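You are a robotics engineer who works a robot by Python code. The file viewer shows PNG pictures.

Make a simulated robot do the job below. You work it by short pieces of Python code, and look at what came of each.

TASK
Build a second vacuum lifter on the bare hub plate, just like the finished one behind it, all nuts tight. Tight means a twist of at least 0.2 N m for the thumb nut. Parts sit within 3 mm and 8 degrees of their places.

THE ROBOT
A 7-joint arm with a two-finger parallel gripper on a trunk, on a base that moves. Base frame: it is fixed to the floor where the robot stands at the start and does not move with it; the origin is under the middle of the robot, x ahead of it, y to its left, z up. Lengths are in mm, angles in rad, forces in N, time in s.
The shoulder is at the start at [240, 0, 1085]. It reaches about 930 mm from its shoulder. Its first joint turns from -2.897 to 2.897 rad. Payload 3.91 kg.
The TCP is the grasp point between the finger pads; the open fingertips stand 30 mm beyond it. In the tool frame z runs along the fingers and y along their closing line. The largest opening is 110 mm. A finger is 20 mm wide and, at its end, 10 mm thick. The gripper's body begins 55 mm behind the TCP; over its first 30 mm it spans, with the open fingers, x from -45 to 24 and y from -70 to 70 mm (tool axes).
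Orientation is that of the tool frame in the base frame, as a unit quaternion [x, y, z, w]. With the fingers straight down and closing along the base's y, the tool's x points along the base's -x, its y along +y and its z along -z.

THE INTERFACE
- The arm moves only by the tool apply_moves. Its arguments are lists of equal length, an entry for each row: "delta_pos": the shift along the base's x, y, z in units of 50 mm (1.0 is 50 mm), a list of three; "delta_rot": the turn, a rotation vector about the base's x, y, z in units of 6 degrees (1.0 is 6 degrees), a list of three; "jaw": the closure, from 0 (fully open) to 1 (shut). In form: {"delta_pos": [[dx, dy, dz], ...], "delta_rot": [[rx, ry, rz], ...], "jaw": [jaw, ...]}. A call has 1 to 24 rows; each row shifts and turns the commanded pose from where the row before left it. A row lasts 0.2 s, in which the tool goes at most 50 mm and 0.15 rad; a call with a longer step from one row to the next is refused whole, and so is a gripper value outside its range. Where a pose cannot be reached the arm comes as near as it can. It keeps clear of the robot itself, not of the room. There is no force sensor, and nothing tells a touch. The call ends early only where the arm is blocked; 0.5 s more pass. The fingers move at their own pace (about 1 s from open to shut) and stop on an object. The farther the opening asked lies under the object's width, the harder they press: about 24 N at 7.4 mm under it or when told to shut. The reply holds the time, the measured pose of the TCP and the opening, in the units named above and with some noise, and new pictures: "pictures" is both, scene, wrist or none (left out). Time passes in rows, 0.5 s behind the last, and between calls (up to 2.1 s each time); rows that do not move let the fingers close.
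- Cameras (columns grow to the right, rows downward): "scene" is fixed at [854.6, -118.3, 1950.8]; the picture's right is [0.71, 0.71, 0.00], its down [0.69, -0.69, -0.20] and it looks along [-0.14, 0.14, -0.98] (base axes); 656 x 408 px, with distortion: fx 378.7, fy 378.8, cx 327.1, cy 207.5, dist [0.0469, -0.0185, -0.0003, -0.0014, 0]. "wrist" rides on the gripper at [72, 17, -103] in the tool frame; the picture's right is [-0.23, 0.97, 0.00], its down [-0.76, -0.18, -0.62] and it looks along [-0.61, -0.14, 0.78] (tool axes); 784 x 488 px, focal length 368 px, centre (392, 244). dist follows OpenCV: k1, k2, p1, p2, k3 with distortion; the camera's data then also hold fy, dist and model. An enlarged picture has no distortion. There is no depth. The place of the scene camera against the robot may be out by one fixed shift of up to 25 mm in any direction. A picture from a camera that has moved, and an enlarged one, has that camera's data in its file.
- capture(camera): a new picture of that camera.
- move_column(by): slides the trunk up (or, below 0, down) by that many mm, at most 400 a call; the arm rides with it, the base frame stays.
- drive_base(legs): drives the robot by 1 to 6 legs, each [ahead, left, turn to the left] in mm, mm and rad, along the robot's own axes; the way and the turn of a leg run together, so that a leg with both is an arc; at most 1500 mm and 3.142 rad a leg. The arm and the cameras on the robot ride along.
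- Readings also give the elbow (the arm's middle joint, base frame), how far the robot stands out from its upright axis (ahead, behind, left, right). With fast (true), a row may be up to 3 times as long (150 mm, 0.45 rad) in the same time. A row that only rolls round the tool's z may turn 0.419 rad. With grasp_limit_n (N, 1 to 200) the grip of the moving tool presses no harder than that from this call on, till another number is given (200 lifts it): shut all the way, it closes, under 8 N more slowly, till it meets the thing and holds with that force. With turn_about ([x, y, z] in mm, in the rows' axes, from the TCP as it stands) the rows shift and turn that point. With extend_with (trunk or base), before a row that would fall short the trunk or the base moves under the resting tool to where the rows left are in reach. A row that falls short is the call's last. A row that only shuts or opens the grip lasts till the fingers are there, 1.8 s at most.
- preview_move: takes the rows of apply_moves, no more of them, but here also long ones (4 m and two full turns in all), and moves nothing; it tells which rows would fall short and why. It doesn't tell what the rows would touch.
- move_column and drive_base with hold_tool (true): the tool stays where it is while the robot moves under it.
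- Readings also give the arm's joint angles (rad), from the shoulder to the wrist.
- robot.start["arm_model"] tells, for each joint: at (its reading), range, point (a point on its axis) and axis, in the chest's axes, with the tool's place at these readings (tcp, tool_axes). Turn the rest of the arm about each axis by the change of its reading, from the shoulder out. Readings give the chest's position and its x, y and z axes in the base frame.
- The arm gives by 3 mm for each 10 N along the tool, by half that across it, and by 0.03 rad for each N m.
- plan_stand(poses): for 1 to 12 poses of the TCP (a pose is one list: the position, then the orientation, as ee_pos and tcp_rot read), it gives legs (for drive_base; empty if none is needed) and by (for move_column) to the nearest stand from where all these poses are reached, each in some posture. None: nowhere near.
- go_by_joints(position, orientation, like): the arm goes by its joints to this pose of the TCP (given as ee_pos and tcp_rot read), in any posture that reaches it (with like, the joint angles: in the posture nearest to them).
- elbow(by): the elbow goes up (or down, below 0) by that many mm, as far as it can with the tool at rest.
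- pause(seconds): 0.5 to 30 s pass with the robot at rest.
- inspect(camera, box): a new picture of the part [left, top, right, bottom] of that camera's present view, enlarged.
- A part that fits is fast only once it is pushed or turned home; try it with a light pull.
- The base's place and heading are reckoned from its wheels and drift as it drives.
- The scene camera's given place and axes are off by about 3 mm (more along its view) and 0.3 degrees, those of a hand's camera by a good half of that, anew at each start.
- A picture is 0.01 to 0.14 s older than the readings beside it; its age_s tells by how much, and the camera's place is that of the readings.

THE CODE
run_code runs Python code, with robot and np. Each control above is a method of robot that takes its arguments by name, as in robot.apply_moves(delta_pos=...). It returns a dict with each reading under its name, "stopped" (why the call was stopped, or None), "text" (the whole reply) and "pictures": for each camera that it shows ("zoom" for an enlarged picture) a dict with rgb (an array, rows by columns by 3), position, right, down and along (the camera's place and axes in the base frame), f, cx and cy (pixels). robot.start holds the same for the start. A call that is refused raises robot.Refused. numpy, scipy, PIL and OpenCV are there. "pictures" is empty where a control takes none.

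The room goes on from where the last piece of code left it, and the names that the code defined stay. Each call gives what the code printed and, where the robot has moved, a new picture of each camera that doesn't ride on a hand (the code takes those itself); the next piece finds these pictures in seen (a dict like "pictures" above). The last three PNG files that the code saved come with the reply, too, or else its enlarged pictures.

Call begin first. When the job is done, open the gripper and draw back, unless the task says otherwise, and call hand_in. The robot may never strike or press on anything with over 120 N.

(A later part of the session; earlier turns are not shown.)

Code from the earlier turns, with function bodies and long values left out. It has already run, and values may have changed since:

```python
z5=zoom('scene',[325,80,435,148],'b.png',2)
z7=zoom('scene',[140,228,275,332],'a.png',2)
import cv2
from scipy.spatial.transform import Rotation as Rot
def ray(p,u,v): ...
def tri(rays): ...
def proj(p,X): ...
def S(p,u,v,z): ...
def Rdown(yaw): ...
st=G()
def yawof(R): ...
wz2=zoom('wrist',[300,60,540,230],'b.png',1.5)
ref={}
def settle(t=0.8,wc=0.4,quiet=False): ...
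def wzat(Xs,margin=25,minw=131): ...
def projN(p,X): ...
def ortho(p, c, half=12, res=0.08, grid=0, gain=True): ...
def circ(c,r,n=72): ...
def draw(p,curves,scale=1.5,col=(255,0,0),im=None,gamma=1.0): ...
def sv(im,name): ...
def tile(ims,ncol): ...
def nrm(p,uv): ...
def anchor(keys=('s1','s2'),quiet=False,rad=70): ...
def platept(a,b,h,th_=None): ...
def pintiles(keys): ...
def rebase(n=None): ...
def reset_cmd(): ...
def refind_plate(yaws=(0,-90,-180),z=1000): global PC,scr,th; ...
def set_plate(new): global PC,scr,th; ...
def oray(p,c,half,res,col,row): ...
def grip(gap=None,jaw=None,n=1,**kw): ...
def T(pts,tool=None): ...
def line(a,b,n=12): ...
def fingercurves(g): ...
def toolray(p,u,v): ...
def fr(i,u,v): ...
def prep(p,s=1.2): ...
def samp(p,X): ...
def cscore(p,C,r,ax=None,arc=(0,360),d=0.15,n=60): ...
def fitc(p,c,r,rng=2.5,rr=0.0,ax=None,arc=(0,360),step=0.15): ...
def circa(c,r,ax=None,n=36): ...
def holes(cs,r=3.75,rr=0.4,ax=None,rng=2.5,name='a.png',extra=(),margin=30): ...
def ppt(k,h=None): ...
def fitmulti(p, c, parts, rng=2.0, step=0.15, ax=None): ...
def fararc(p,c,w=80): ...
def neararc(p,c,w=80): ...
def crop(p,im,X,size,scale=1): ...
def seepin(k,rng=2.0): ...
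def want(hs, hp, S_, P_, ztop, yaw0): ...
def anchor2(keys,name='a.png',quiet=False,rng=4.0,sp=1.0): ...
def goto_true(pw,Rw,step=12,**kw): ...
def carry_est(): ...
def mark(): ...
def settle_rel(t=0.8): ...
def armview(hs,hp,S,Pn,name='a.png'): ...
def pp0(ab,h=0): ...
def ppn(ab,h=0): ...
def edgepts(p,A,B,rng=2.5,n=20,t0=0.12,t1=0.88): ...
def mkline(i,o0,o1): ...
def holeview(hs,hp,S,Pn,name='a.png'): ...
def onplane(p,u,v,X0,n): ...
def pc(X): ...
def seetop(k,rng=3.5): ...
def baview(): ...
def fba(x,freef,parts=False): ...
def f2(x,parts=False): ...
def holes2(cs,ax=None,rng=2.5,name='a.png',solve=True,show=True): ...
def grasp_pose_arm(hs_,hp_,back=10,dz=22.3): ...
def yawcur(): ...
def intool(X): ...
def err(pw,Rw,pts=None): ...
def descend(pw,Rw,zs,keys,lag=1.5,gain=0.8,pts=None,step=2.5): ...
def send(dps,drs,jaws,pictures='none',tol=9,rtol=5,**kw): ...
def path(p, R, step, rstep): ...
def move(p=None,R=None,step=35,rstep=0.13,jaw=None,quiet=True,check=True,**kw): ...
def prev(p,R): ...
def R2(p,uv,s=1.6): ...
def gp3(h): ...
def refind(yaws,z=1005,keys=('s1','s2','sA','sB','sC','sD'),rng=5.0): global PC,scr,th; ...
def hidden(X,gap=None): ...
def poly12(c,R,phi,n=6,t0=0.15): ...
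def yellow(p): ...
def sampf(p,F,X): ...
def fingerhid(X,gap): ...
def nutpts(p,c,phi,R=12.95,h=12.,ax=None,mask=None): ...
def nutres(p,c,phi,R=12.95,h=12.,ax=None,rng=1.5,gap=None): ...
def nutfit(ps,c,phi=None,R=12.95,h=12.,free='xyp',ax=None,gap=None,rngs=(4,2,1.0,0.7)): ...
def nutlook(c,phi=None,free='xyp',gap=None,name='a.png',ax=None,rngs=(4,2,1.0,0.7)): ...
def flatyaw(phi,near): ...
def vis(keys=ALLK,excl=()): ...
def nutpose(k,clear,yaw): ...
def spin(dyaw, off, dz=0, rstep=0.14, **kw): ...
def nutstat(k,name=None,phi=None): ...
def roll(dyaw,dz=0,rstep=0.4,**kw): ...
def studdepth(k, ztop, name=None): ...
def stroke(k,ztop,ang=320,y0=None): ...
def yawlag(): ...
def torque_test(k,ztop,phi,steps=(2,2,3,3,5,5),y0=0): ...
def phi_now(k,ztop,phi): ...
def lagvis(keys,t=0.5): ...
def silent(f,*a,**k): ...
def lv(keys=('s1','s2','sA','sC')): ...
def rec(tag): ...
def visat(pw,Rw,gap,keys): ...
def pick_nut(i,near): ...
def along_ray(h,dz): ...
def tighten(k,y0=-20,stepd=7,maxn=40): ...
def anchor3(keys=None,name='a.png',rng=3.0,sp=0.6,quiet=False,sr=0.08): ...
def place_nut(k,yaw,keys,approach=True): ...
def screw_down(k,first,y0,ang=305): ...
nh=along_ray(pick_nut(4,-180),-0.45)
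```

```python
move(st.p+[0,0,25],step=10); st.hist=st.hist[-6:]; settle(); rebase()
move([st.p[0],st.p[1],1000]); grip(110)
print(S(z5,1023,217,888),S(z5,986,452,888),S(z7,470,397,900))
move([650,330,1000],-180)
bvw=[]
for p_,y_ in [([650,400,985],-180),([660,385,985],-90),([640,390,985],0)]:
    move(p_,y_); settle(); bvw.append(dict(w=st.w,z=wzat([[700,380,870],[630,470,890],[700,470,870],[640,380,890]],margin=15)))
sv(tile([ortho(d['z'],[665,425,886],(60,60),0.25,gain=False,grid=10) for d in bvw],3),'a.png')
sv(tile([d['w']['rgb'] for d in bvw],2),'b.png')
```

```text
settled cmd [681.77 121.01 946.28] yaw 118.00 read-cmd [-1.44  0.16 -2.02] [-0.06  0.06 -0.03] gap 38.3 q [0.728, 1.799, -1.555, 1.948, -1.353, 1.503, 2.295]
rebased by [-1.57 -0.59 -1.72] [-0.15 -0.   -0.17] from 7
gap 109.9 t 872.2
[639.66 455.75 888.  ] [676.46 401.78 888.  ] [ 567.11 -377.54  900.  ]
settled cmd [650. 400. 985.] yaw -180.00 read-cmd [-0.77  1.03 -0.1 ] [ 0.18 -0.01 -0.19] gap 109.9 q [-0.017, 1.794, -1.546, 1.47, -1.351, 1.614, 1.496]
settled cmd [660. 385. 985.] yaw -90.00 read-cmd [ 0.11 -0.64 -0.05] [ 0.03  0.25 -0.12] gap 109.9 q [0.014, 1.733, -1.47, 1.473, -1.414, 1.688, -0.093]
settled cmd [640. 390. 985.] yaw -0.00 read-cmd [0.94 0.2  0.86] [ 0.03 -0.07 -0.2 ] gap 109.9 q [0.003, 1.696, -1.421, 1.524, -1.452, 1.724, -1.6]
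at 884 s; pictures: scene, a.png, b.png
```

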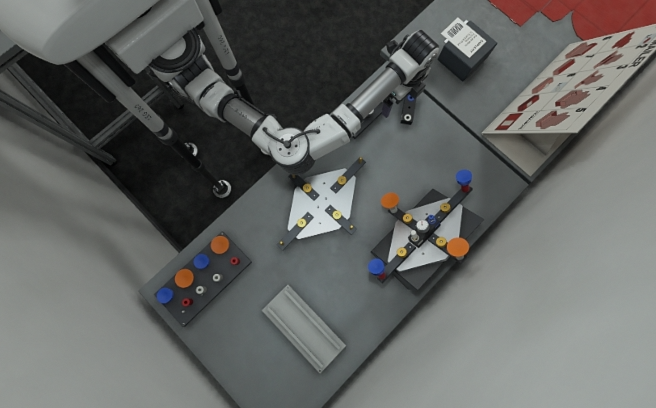

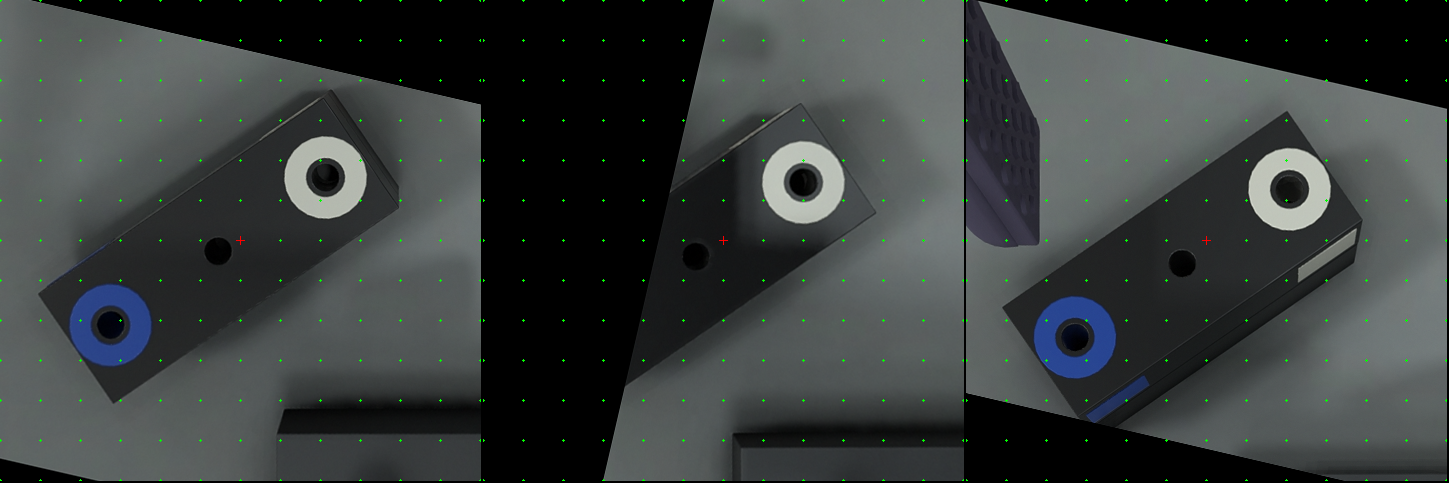

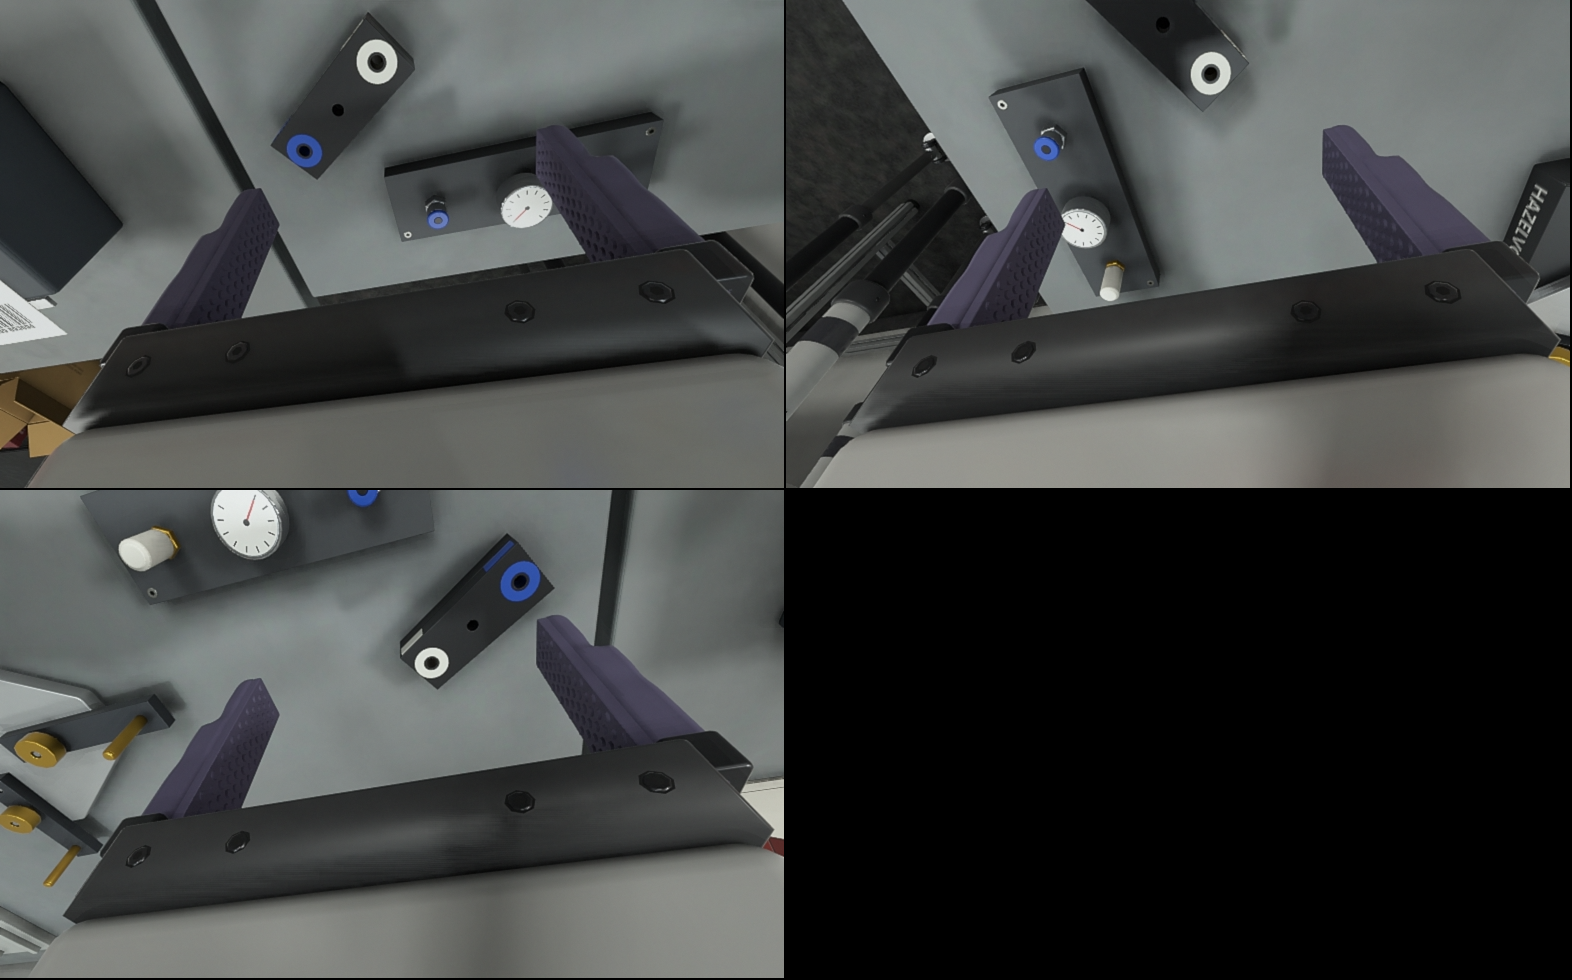

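```python
def o2w(c,half,res,col,row): return np.array([c[0]+half[0]-row*res,c[1]+half[1]-col*res,c[2]])
c0=[665,425,886]
guess={'w':[(325,177),(803-483,182),(1289-966,189)],'b':[(110,325),None,(1074-966,337)],'m':[(218,251),(696-483,256),(1182-966,263)]}
BL={}
for k,g in guess.items():
    rs=[]
    for d,uv in zip(bvw,g):
        if uv is None: continue
        c,r_,s=fitc(d['z'],o2w(c0,(60,60),0.25,*uv),10.2 if k!='m' else 3.5,1.0,0.3); rs.append(ray(d['z'],*proj(d['z'],c))); print(k,c,r_)
    BL[k],e=tri(rs); print(k,BL[k],e)
zt=np.mean([BL[k][2] for k in BL]); print(zt,np.linalg.norm(BL['w']-BL['b']))
p=bvw[2]['z']
def toz(p,X,z): o=p['position']; return o+(X-o)*(z-o[2])/(X[2]-o[2])
cs=[toz(p,o2w(c0,(60,60),0.25,u-966,v),zt) for u,v in [(1287,111),(1362,220),(1002,307)]]
print(cs,np.linalg.norm(cs[0]-cs[1]),np.linalg.norm(cs[0]-cs[2]))
o,d=ray(p,*proj(p,o2w(c0,(60,60),0.25,1354-966,263))); t=((cs[1]-o)[:2]@d[:2])/(d[:2]@d[:2]); print('bottom z',(o+t*d)[2])
sv(draw(p,[],1.6,gamma=0.5),'a.png')
```

```text
w [680.74 403.74 886.  ] 10.280570049960726
w [679.5  405.01 886.  ] 10.261534007826395
w [677.79 404.23 886.  ] 10.278525781542752
w [679.79 404.11 882.2 ] [0.18, 0.22, 0.11]
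b [643.84 457.48 886.  ] 10.23367611546991
b [640.78 457.89 886.  ] 10.248213492769509
b [642.25 458.94 881.9 ] [0.0, 0.0]
m [662.32 430.61 886.  ] 3.3620179385749966
m [660.98 431.89 886.  ] 3.312148365096752
m [659.21 431.04 886.  ] 3.309496702917016
m [660.93 431.48 882.04] [0.21, 0.25, 0.07]
882.0484898908895 66.44789100842317
[array([699.76, 404.73, 882.05]), array([671.98, 385.62, 882.05]), array([649.81, 477.37, 882.05])] 33.71841861462346 88.14826188009891
bottom z 857.6829557995931
at 884 s; pictures: a.png
```

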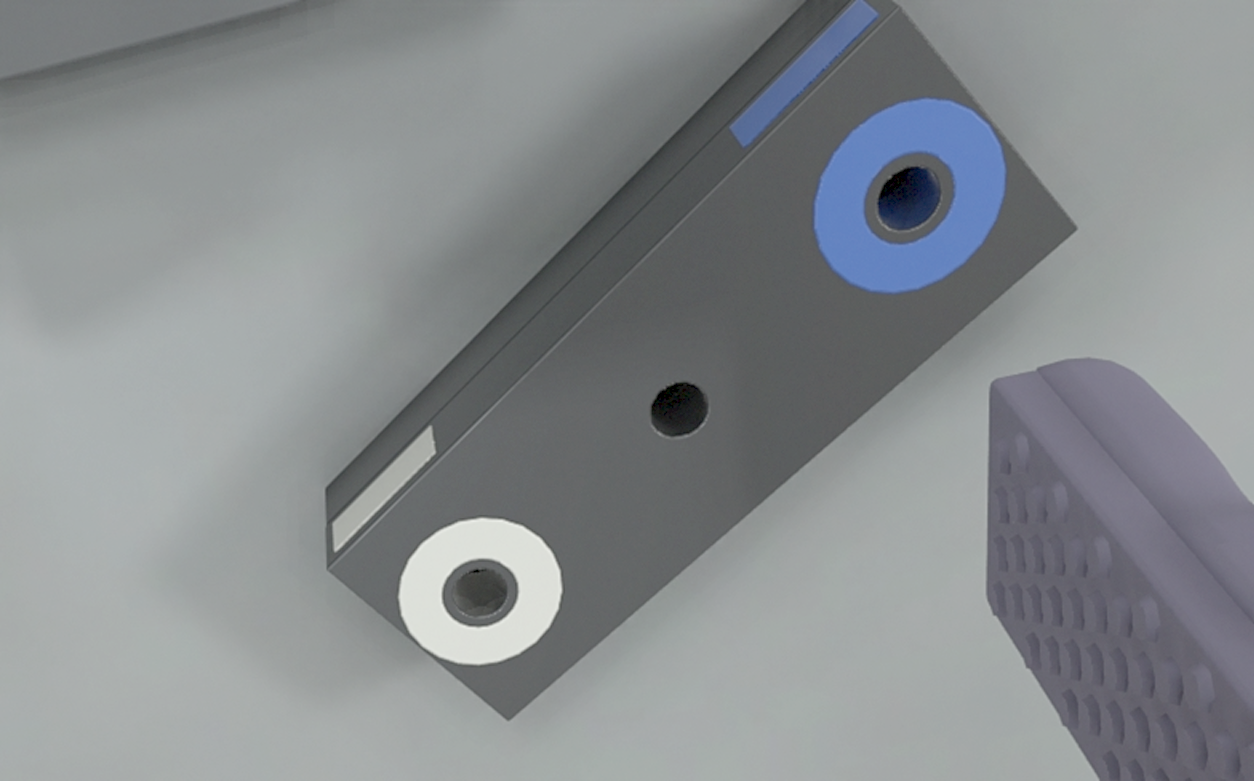

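```python
def rings(cb,cw,name='a.png',rng=2.5,ax=None):
    out=[];ims=[]
    for c in (cb,cw):
        p=wzat(c); c1,s=fitmulti(p,c,[(0,10.4,None,1),(0,5.0,None,0.5)],rng,ax=ax); c2,r2,s2=fitc(p,c1,10.4,0.3,0.3,ax=ax); out.append(c2)
        ims.append(draw(p,[circa(c2,r2,ax)],0.8,gamma=0.7)); print('   r %.2f'%r2,end='')
    out=np.array(out); o=p['position']; sp=np.linalg.norm(out[0]-out[1]); sol=o+(out-o)*66.0/sp; d=out[0]-out[1]
    print('  rings',out[0],out[1],'spacing %.2f az %.2f'%(sp,np.degrees(np.arctan2(d[1],d[0]))),'tool',intool(out[0]),intool(out[1]),'\n   scaled',sol.mean(0),intool(sol[0]),intool(sol[1]))
    if name: sv(tile(ims,2),name)
    return out,sol
grip(56)
cb,cw=BL['b'].copy(),BL['w'].copy(); cb[2]=cw[2]=883; mid=(cb+cw)/2
move([mid[0],mid[1],985],-55.6); move(mid+[0,0,50],-55.6,step=15); settle()
h,hsol=rings(cb,cw)
def gpb(h):
    d=h[0]-h[1]; return h.mean(0)+[0,0,19],Rdown(np.degrees(np.arctan2(d[1],d[0]))-180)
pg,Rg=gpb(hsol); goto_true(pg+[0,0,15],Rg,step=8); settle(); h,hsol=rings(*hsol); sv(st.w['rgb'],'b.png')
```

```text
gap 55.4 t 885.1
settled cmd [661.02 431.53 933.  ] yaw -55.60 read-cmd [-0.58 -0.52  1.25] [0.08 0.16 0.04] gap 55.4 q [-0.108, 1.641, -1.517, 1.36, -1.513, 1.637, -0.702]
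   r 10.47   r 10.45  rings [641.9  458.68 883.  ] [679.63 403.86 883.  ] spacing 66.55 az 124.54 tool [33.18  0.09 50.8 ] [-33.37   0.22  50.69] 
   scaled [660.53 431.84 884.29] [33.51  0.21 49.52] [-32.49   0.35  49.41]
settled cmd [660.88 432.15 917.54] yaw -55.48 read-cmd [ 0.38 -1.1   1.27] [ 0.17  0.24 -0.13] gap 55.4 q [-0.106, 1.621, -1.532, 1.365, -1.527, 1.618, -0.698]
   r 10.31   r 10.29  rings [642.33 459.51 884.29] [679.5  405.54 884.29] spacing 65.53 az 124.56 tool [33.68  0.37 34.05] [-31.85   0.51  33.97] 
   scaled [661.12 432.04 883.3 ] [33.4   0.27 35.04] [-32.6    0.4   34.96]
at 891 s; pictures: scene, a.png, b.png
```

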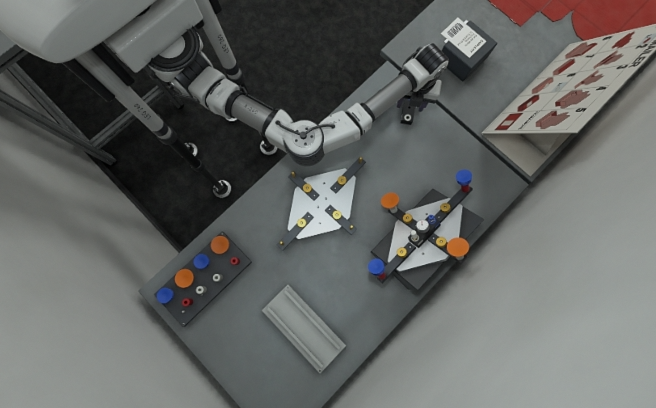

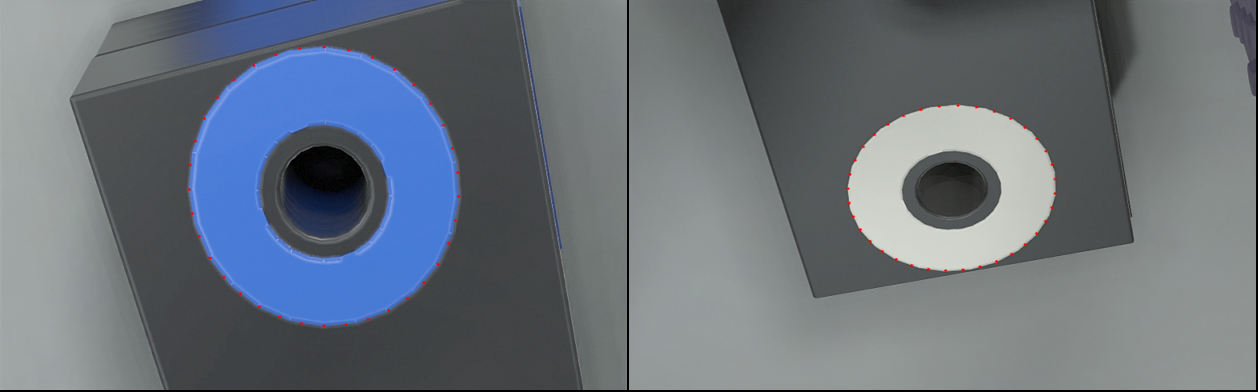

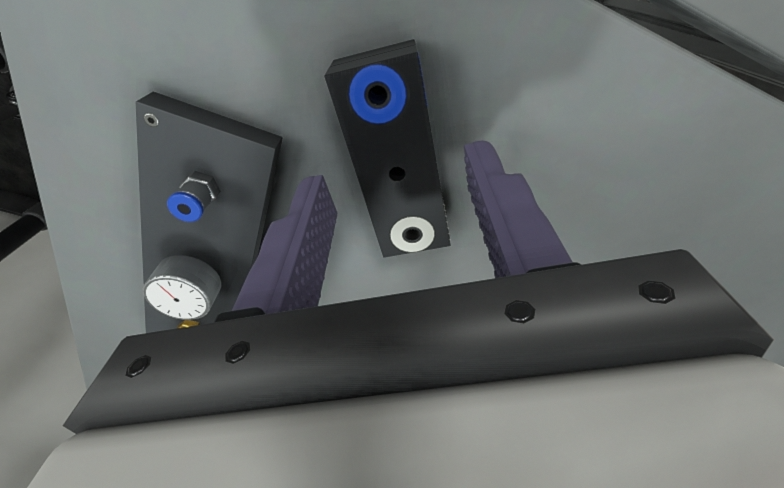

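```python
grip(45)
pg,Rg=gpb(hsol); pg[2]=883.7+19.5; e=pg-st.est[0]; e[:2]*=0.7; move(st.p+e,step=5); settle(); h,hsol=rings(*hsol,name=None)
assert abs(st.dp[2])<2.6
grip(jaw=1.0); settle(); h,hsol=rings(*hsol,name=None); ht=intool(hsol)
move(st.p+[0,0,20],step=7); move([st.p[0],st.p[1],1005],step=20); settle()
h,hsol=rings(*T(ht)); hb,hw=intool(hsol); print(hb,hw)
Rw=Rdown(-87.4)
def want2(h0,h1,A,B,yaw0):
    R=Rdown(yaw0); a=R.apply(h0-h1); b=A-B; d=(np.degrees(np.arctan2(b[1],b[0])-np.arctan2(a[1],a[0]))+180)%360-180
    R=Rdown(yaw0+d); return (A+B)/2-R.apply((h0+h1)/2),R
pw,Rw=want2(hb,hw,ppn([0,33],24),ppn([0,-33],24),-87.4); zseat=pw[2]; print(pw,yawof(Rw))
move([pw[0],pw[1],1005],Rw,step=25); move(pw+[0,0,25],Rw,step=15); settle()
ks=vis(); print(ks); anchor3(ks,name='b.png',rng=2.5); sv(st.w['rgb'],'c.png')
```

```text
gap 44.4 t 891.2
settled cmd [660.89 432.54 902.44] yaw -55.48 read-cmd [ 1.14 -0.63  1.02] [-0.1  -0.1  -0.19] gap 44.4 q [-0.11, 1.604, -1.552, 1.363, -1.545, 1.599, -0.698]
   r 10.41   r 10.40  rings [642.37 458.77 883.3 ] [679.89 404.23 883.3 ] spacing 66.20 az 124.52 tool [32.87 -0.83 19.65] [-33.33  -0.69  19.86] 
   scaled [661.05 431.71 883.67] [32.99 -0.78 19.28] [-33.01  -0.64  19.49]
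gap 34.0 t 894.3
settled cmd [660.89 432.54 902.44] yaw -55.48 read-cmd [ 1.12 -0.66  1.02] [-0.04 -0.14 -0.19] gap 34.0 q [-0.11, 1.604, -1.552, 1.363, -1.545, 1.597, -0.696]
   r 10.38   r 10.37  rings [642.86 459.24 883.67] [680.27 404.84 883.67] spacing 66.02 az 124.51 tool [32.97 -0.15 19.29] [-33.05  -0.03  19.47] 
   scaled [661.56 432.06 883.71] [32.99 -0.15 19.25] [-33.01  -0.02  19.43]
settled cmd [ 660.89  432.54 1005.  ] yaw -55.48 read-cmd [-0.27  0.74  1.26] [-0.09 -0.11 -0.18] gap 34.0 q [-0.134, 1.742, -1.456, 1.297, -1.438, 1.728, -0.719]
   r 10.38   r 10.36  rings [642.02 460.08 986.41] [679.42 405.71 986.42] spacing 65.99 az 124.52 tool [32.98 -0.15 19.25] [-33.01  -0.01  19.43] 
   scaled [660.72 432.88 986.4 ] [32.98 -0.15 19.26] [-33.02  -0.02  19.45]
[32.98 -0.15 19.26] [-33.02  -0.02  19.45]
[684.25  35.53 917.17] -87.49924572738732
settled cmd [684.25  35.53 942.17] yaw -87.50 read-cmd [ 1.08 -0.36 -0.22] [-0.07  0.09  0.07] gap 34.0 q [0.923, 1.653, -1.457, 1.981, -1.45, 1.644, -0.55]
['s1', 'sB', 'sC']
   s1 off [-0.46  0.1   0.  ] score 1.37
   sB off [-0.39  0.51  0.  ] score 1.55
   sC off [-0.92  0.37  0.  ] score 1.68
  anchored [ 0.71 -0.04  0.75  0.03  0.01  0.02] res {'s1': 0.04, 'sB': 0.1, 'sC': 0.02}  true-cmd [ 1.36 -0.26  0.62] [-0.01  0.06  0.06]
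at 904 s; pictures: scene, a.png, b.png, c.png
```

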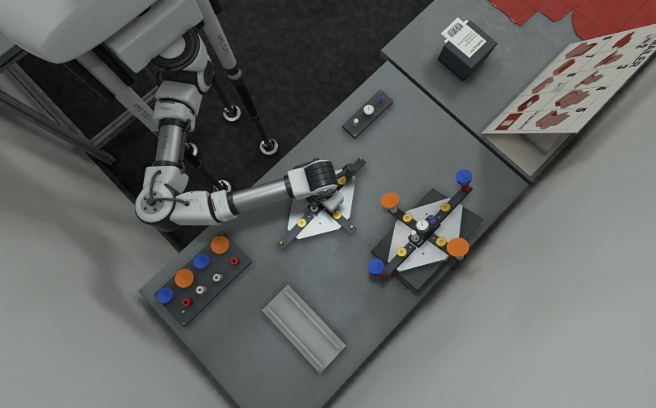

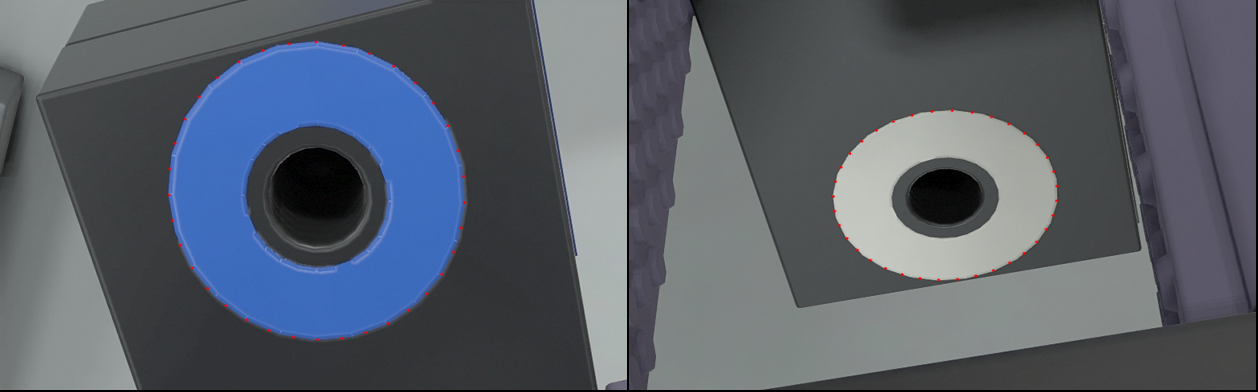

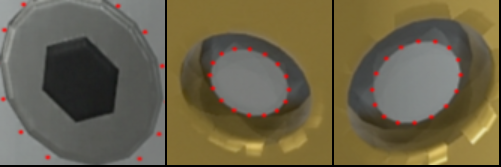

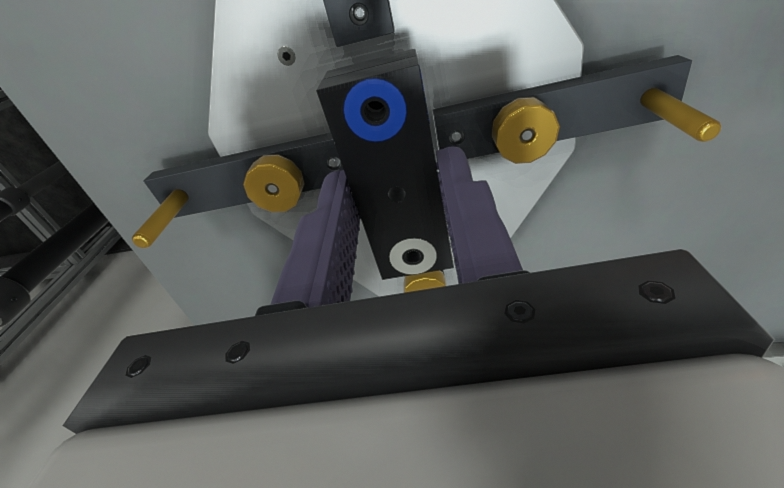

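```python
_desc=descend
def descend(pw,Rw,zs,keys,lag=1.5,gain=0.8,pts=None,step=2.5,rng=2.5):
    for z in zs:
        tgt=np.array([pw[0],pw[1],z]); e=tgt-st.est[0]; e[:2]*=gain
        if np.linalg.norm(e[:2])<0.08: e[:2]=0
        move(st.p+e,step=step); settle(0.6,quiet=True); good=silent(anchor3,keys,name=None,quiet=True,rng=rng,sp=0.8)
        e=st.est[0]-tgt; print('  z %.1f err'%z,e,'rot',np.degrees((st.est[1]*Rw.inv()).as_rotvec()),'true-cmd',st.est[0]-st.p,'' if good else 'NOANCHOR')
        if e[2]>lag: print('HELD UP'); return False
    return True
goto_true(pw+[0,0,18],Rw,step=4); settle(); anchor3(ks,name=None,rng=2.5)
ok=descend(pw,Rw,[zseat+14,zseat+12,zseat+10.7],ks,gain=0.55)
if ok: ok=descend(pw,Rw,[zseat+8,zseat+5,zseat+2,zseat-0.5],ks,gain=0.4)
h,hsol=rings(*T([hb,hw])); print([pc(x) for x in hsol])
```

```text
settled cmd [682.89  35.79 934.55] yaw -87.56 read-cmd [1.58 0.54 0.53] [-0.11  0.18  0.16] gap 34.0 q [0.923, 1.642, -1.471, 1.988, -1.463, 1.634, -0.546]
   s1 off [-0.63 -0.29  0.  ] score 1.38
   sB off [-0.68 -0.06  0.  ] score 1.56
   sC off [-0.7  -0.21  0.  ] score 1.76
  anchored [0.69 0.25 0.13 0.03 0.   0.01] res {'s1': 0.04, 'sB': 0.15, 'sC': 0.02}  true-cmd [1.63 0.58 0.45] [-0.03  0.11  0.1 ]
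  z 931.2 err [-0.44  0.1  -0.03] rot [-0.03  0.09  0.03] true-cmd [1.07 0.3  0.42] 
  z 929.2 err [-0.34  0.14 -0.23] rot [-0.05  0.05  0.02] true-cmd [0.93 0.39 0.19] 
  z 927.9 err [-0.19  0.1   0.11] rot [-0.03  0.03  0.04] true-cmd [0.88 0.43 0.31] 
  z 925.2 err [-0.08  0.09  0.3 ] rot [-0.01  0.06  0.02] true-cmd [0.92 0.46 0.61] 
  z 922.2 err [-0.47  0.52 -0.38] rot [-0.01 -0.02 -0.01] true-cmd [0.53 0.89 0.23] 
  z 919.2 err [-0.41  0.56  0.11] rot [-0.01  0.05  0.03] true-cmd [0.4  1.13 0.34] 
  z 916.7 err [ 0.29 -0.13  0.78] rot [-0.05 -0.05  0.02] true-cmd [0.93 0.67 1.11] 
   r 10.38   r 10.39  rings [682.95  68.35 898.15] [685.99   2.4  898.03] spacing 66.02 az 92.64 tool [33.   -0.16 19.26] [-33.01  -0.01  19.45] 
   scaled [684.47  35.4  898.12] [33.01 -0.15 19.23] [-32.99  -0.01  19.42]
[array([ 0.28, 32.88, 24.37]), array([  0.31, -33.12,  24.24])]
at 914 s; pictures: scene, a.png
```

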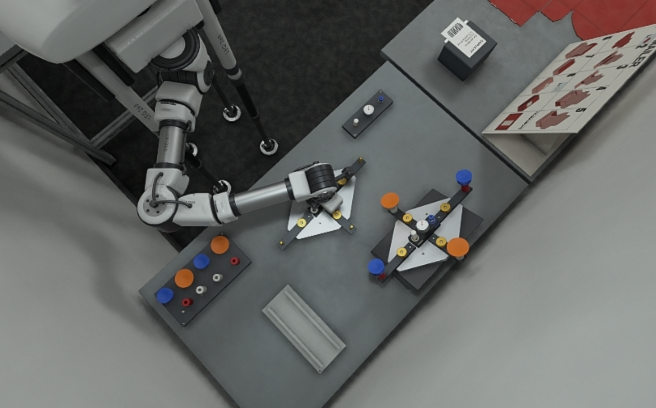

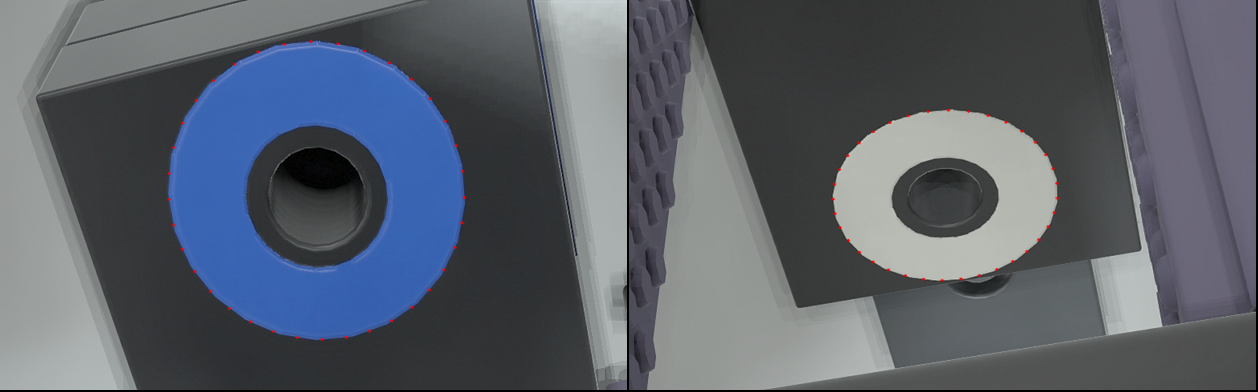

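```python
for dz in (-1.5,-1.5,-1.5):
    move(st.p+[0,0,dz]); settle(0.6,quiet=True); silent(anchor3,ks,name=None,rng=2.5,sp=0.8)
    h,hsol=silent(rings,*T([hb,hw]),name=None); print('true-cmd',st.est[0]-st.p,[pc(x) for x in hsol],'in hand',intool(hsol.mean(0)))
move(st.p+[0,0,5]); grip(44); settle(); anchor3(ks,name=None,rng=2.5); h,hsol=rings(*T([hb,hw]),name=None); print([pc(x) for x in hsol])
move(st.p+[0,0,30],step=10); move([st.p[0],st.p[1],1000]); grip(110)
move([600,330,1000],-180)
fv=[]
for p_,R_ in [([610,333,965],(-180,Rot.from_euler('y',-25,degrees=True))),([580,333,975],-180)]:
    move(p_,R_); settle(); fv.append(dict(w=st.w,z=[wzat([585,y,885],minw=150) for y in (280,333,386)]))
sv(tile([d['w']['rgb'] for d in fv],2),'a.png'); sv(tile([cv2.resize(p['rgb'],None,fx=.6,fy=.6) for d in fv for p in d['z']],3),'b.png')
```

```text
true-cmd [0.88 0.67 2.61] [array([ 0.25, 32.89, 24.38]), array([  0.28, -33.11,  24.23])] in hand [ 0.02 -0.08 19.32]
true-cmd [0.88 0.66 4.08] [array([ 0.25, 32.88, 24.36]), array([  0.28, -33.12,  24.2 ])] in hand [ 0.01 -0.08 19.32]
true-cmd [1.03 0.37 5.27] [array([ 0.35, 32.57, 24.02]), array([  0.42, -33.43,  23.92])] in hand [ 0.02 -0.08 19.31]
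gap 43.8 t 918.4
settled cmd [683.6   34.73 916.83] yaw -87.56 read-cmd [0.65 0.1  0.2 ] [-0.1   0.07 -0.36] gap 43.8 q [0.927, 1.625, -1.504, 1.993, -1.496, 1.611, -0.538]
   s1 off [-0.48 -0.63  0.  ] score 1.44
   sB off [-0.38 -0.18  0.  ] score 1.62
   sC off [-0.71 -0.03  0.  ] score 1.71
  anchored [ 0.55  0.36  0.39  0.03 -0.03 -0.06] res {'s1': 0.32, 'sB': 0.04, 'sC': 0.04}  true-cmd [0.94 0.42 0.51] [-0.03  0.01 -0.28]
   r 10.36   r 10.37  rings [683.08  68.21 898.07] [685.72   2.29 897.9 ] spacing 65.98 az 92.29 tool [33.1  -0.23 19.26] [-32.88  -0.08  19.45] 
   scaled [684.4   35.23 897.95] [33.09 -0.23 19.3 ] [-32.91  -0.09  19.49]
[array([ 0.4 , 32.71, 24.21]), array([  0.03, -33.29,  24.05])]
gap 109.5 t 922.1
settled cmd [610. 333. 965.] yaw -180.00 read-cmd [ 1.45 -1.52 -0.15] [ 0.23  0.07 -0.17] gap 109.5 q [0.148, 1.717, -1.559, 1.524, -0.99, 1.665, 1.405]
settled cmd [580. 333. 975.] yaw -180.00 read-cmd [ 1.14  0.88 -0.5 ] [ 0.15  0.17 -0.27] gap 109.5 q [0.192, 1.88, -1.56, 1.864, -1.269, 1.487, 1.665]
at 929 s; pictures: scene, a.png, b.png
```

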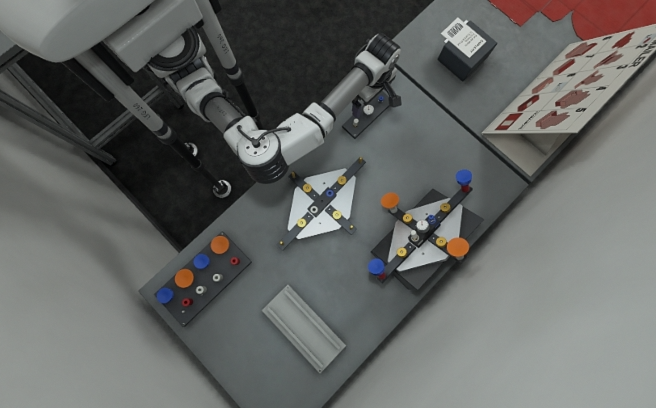

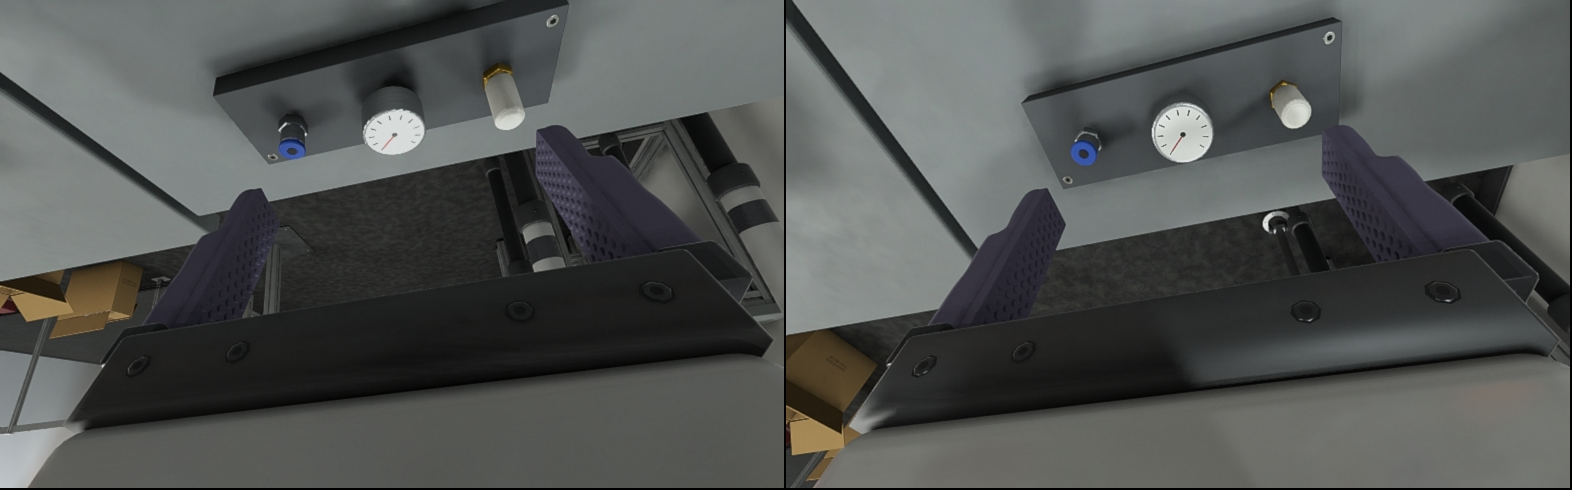

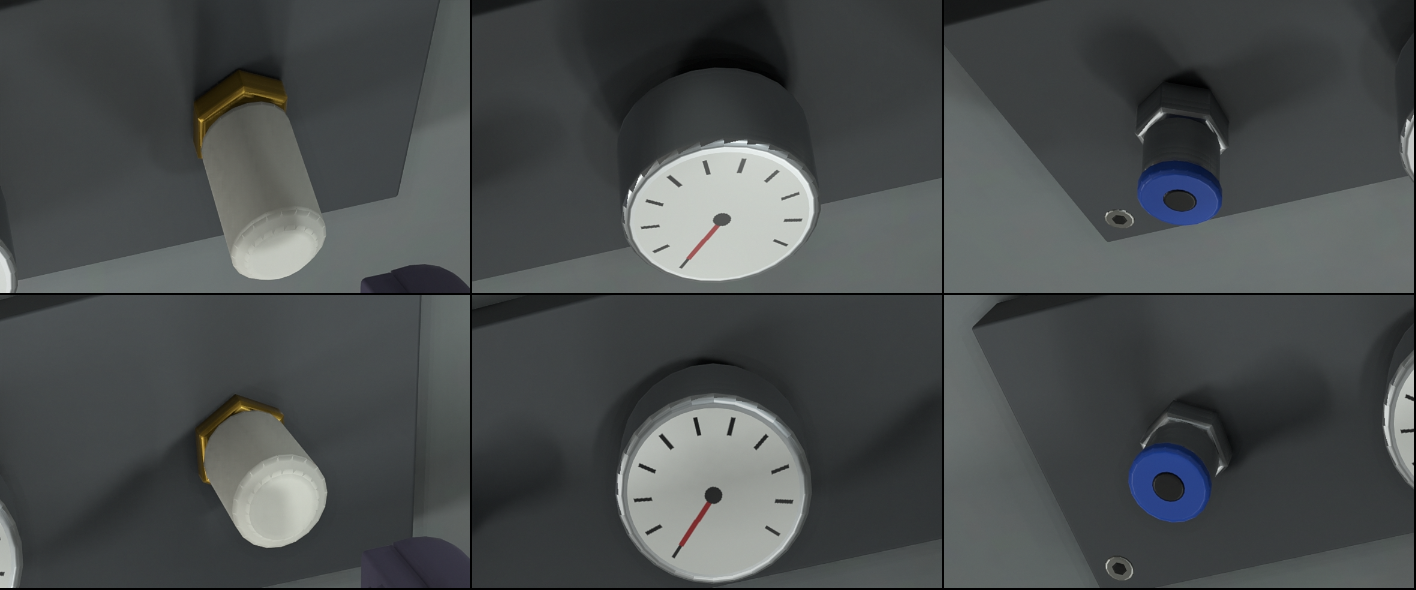

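```python
move([585,333,985],0); move([575,333,975],0); settle(); fv.append(dict(w=st.w,z=[wzat([585,y,885],minw=150) for y in (280,333,386)]))
sv(tile([cv2.resize(p['rgb'],None,fx=.6,fy=.6) for p in fv[2]['z']],3),'b.png')
def tp(j,i,u,v): return ray(fv[j]['z'][i],(u-472*i+.5)/.6-.5,(v-295*(j%2 if j<2 else 0)+.5)/.6-.5)
print('gauge',tri([tp(0,1,722,219),tp(1,1,713,495)]))
print('blue',tri([tp(0,2,1180,201),tp(1,2,1168,487)]))
print('white',tri([tp(0,0,280,249),tp(1,0,282,507)]))
print('screw',tri([tp(0,2,1119,219),tp(1,2,1119,568)]))
```

```text
settled cmd [575. 333. 975.] yaw 0.00 read-cmd [ 1.87 -0.23 -0.  ] [-0.15 -0.11 -0.24] gap 109.5 q [0.173, 1.677, -1.4, 1.876, -1.417, 1.702, -1.419]
gauge (array([580.54, 332.95, 896.3 ]), [0.28, 0.28])
blue (array([580.4 , 388.46, 892.27]), [0.27, 0.27])
white (array([579.93, 277.04, 902.33]), [0.2, 0.2])
screw (array([558.14, 412.71, 871.82]), [0.22, 0.22])
at 936 s; pictures: scene, b.png
```

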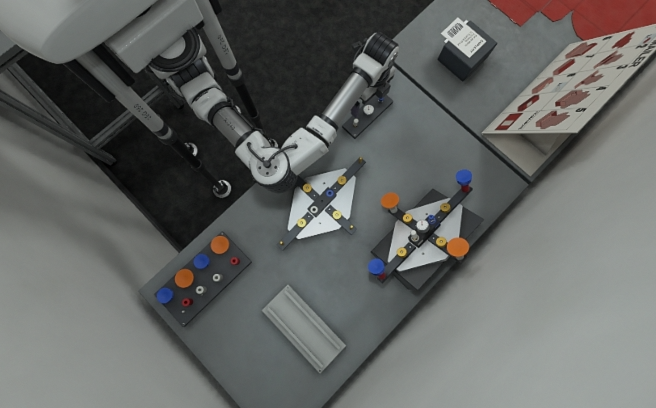

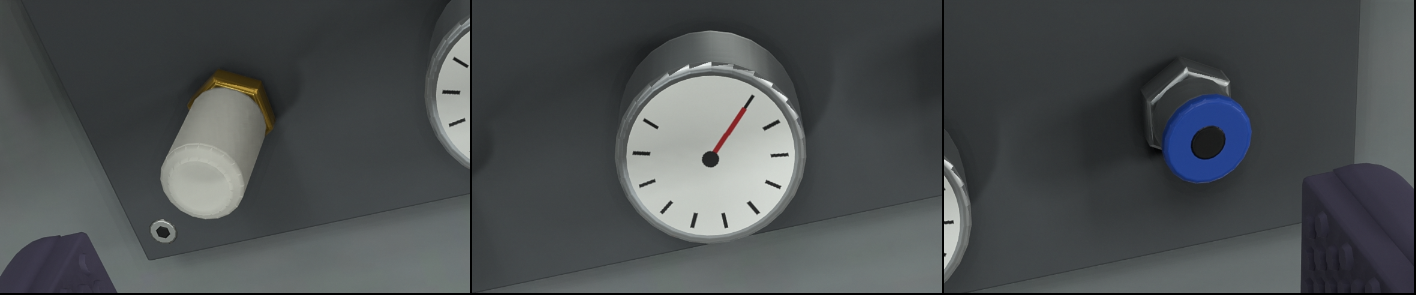

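```python
FT={}
for k,i,l in [('gauge',1,[(722,219),(713,495),(711,159)]),('blue',2,[(1180,201),(1168,487),(1208,142)]),('white',0,[(280,249),(282,507),(203,186)])]:
    FT[k],e=tri([tp(j,i,*uv) for j,uv in enumerate(l)]); print(k,FT[k],e)
sv(tile([ortho(fv[j]['z'][i],FT[k],20,0.1,grid=2,gain=False) for j in (1,2) for k,i in (('white',0),('gauge',1),('blue',2))],3),'a.png')
def onzr(r,z): o,d=r; return o+d*(z-o[2])/d[2]
a=onzr(tp(2,1,753,96),FT['gauge'][2])-onzr(tp(2,1,711,159),FT['gauge'][2]); print('needle az',np.degrees(np.arctan2(a[1],a[0])))
# reference frame from the wrist/scene points
bx=ref['nutA']-ref['nutD']; bx/=np.linalg.norm(bx); ax_=ref['nutC']-(ref['nutA']+ref['nutD'])/2; ax_-=bx*(ax_@bx); ax_/=np.linalg.norm(ax_); nz_=np.cross(ax_,bx)
O=(ref['nutA']+ref['nutD'])/2-23*nz_
print(ax_,bx,nz_,O)
for k,v in ref.items(): print(k,np.array([(v-O)@ax_,(v-O)@bx,(v-O)@nz_]))
a=onplane(wz2,505/1.5,285/1.5,ref['gauge'],nz_)-onplane(wz2,467/1.5,338/1.5,ref['gauge'],nz_); print('ref needle az',np.degrees(np.arctan2(a@bx,a@ax_)))
```

```text
gauge [581.47 333.12 897.5 ] [0.63, 0.41, 0.65]
blue [581.19 388.29 893.38] [0.63, 0.3, 0.63]
white [581.66 277.95 904.44] [0.68, 0.8, 0.77]
needle az 135.20651669124084
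[ 0.87 -0.    0.49] [-0.01  1.    0.01] [-0.49 -0.01  0.87] [943.46 163.74 948.95]
nutA [ 0.   83.19 23.  ]
nutD [  0.   -83.19  23.  ]
nutC [56.63  0.17 23.  ]
pinA [-0.12 55.75  9.26]
pinD [ -0.05 -55.71   9.13]
pinB [-29.65  -0.28   9.77]
gauge [-0.5   0.64 47.58]
blue [-0.48 32.84 43.64]
white [ -0.3  -31.54  53.49]
ref needle az 133.69888375849263
at 936 s; pictures: a.png
```

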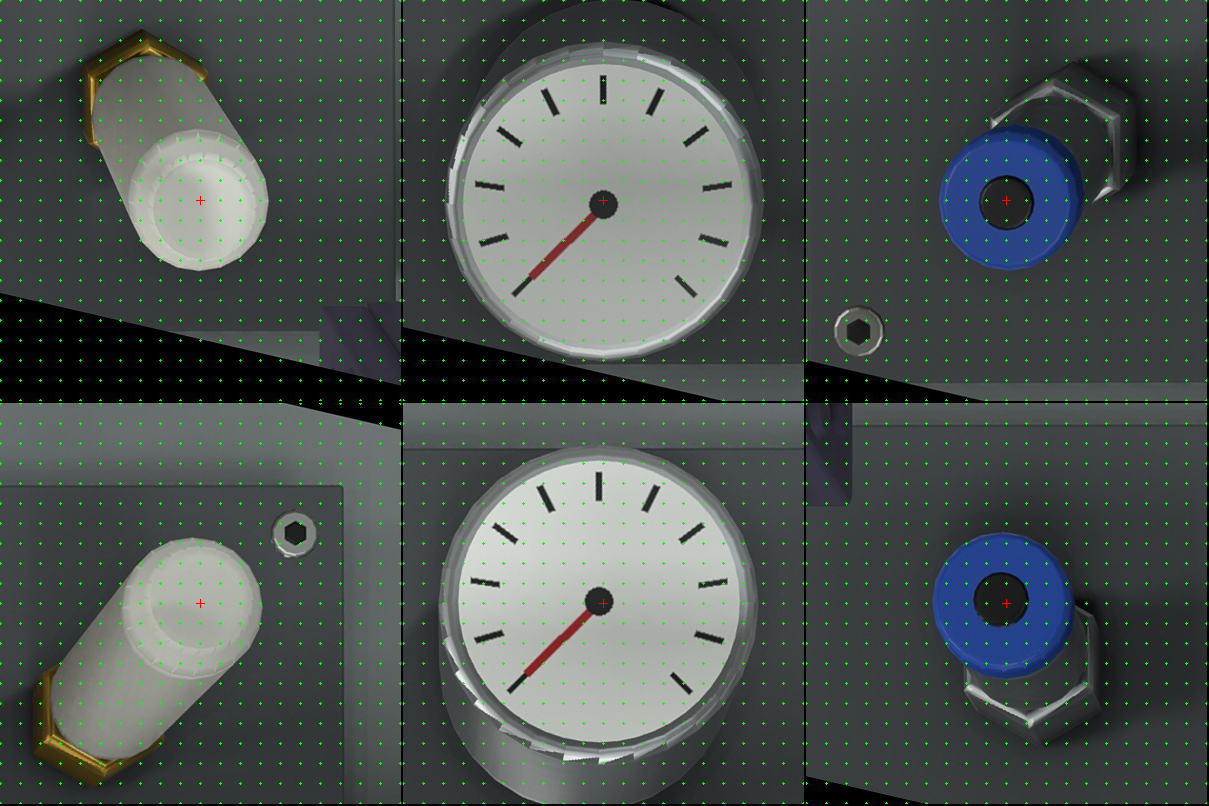

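```python
FP={'blue':[(0,2.7,None,1)],'gauge':[(0,1.4,None,1),(0,14.1,None,1)],'white':[(0,5.0,None,0.6)]}
def fitlook(k,c,name='a.png',rng=2.5):
    p=wzat(c,minw=131 if k!='gauge' else 170)
    parts=FP[k]
    if k=='white': parts=parts+[(-1.8,7.0,fararc(p,c,95),1.0)]
    if k=='blue': parts=parts+[(-0.8,7.2,fararc(p,c,95),0.7)]
    c1,s=fitmulti(p,c,parts,rng)
    print('  ',k,c1,'score %.2f'%s,'tool',intool(c1))
    st.nim=draw(p,[circa(c1+[0,0,q[0]],q[1],n=24) for q in parts],1.0,gamma=0.7)
    if name: sv(st.nim,name)
    return c1
def pick_fit(k,dz,gap):
    c=FT[k].copy()
    move([st.p[0],st.p[1],990]); grip(gap)
    move([c[0],c[1],985],-90); move(c+[0,0,45],-90,step=15); settle(); c=fitlook(k,c,None)
    goto_true(c+[0,0,dz+12],Rdown(-90),step=10); settle(); c=fitlook(k,c,None)
    e=c+[0,0,dz]-st.est[0]; e[:2]*=0.6; move(st.p+e,step=4); settle(); c=fitlook(k,c,'a.png')
    assert abs(st.dp[2])<2.6
    return c
st.hist=st.hist[-4:]; rebase()
c=pick_fit('blue',12,36); sv(st.w['rgb'],'b.png')
```

```text
rebased by [ 1.28 -0.19 -0.11] [ 0.03  0.05 -0.26] from 4
gap 35.7 t 938.2
settled cmd [581.19 388.29 938.38] yaw -90.00 read-cmd [0.27 0.45 0.07] [-0.26  0.16  0.21] gap 35.7 q [0.028, 1.707, -1.548, 1.73, -1.429, 1.574, 0.127]
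   blue [581.4  387.55 893.38] score 1.75 tool [-0.89  0.12 45.04]
settled cmd [581.24 387.28 917.34] yaw -90.13 read-cmd [0.68 0.75 0.02] [0.03 0.02 0.38] gap 35.7 q [0.035, 1.682, -1.578, 1.747, -1.466, 1.541, 0.134]
   blue [581.59 387.81 893.38] score 1.72 tool [ 0.01 -0.09 23.97]
settled cmd [581.21 387.33 905.37] yaw -90.13 read-cmd [ 0.51 -0.33 -0.16] [-0.01 -0.    0.39] gap 35.7 q [0.035, 1.669, -1.595, 1.751, -1.482, 1.527, 0.136]
   blue [581.9  388.29 893.38] score 1.72 tool [ 1.12  0.37 11.9 ]
at 947 s; pictures: scene, a.png, b.png
```

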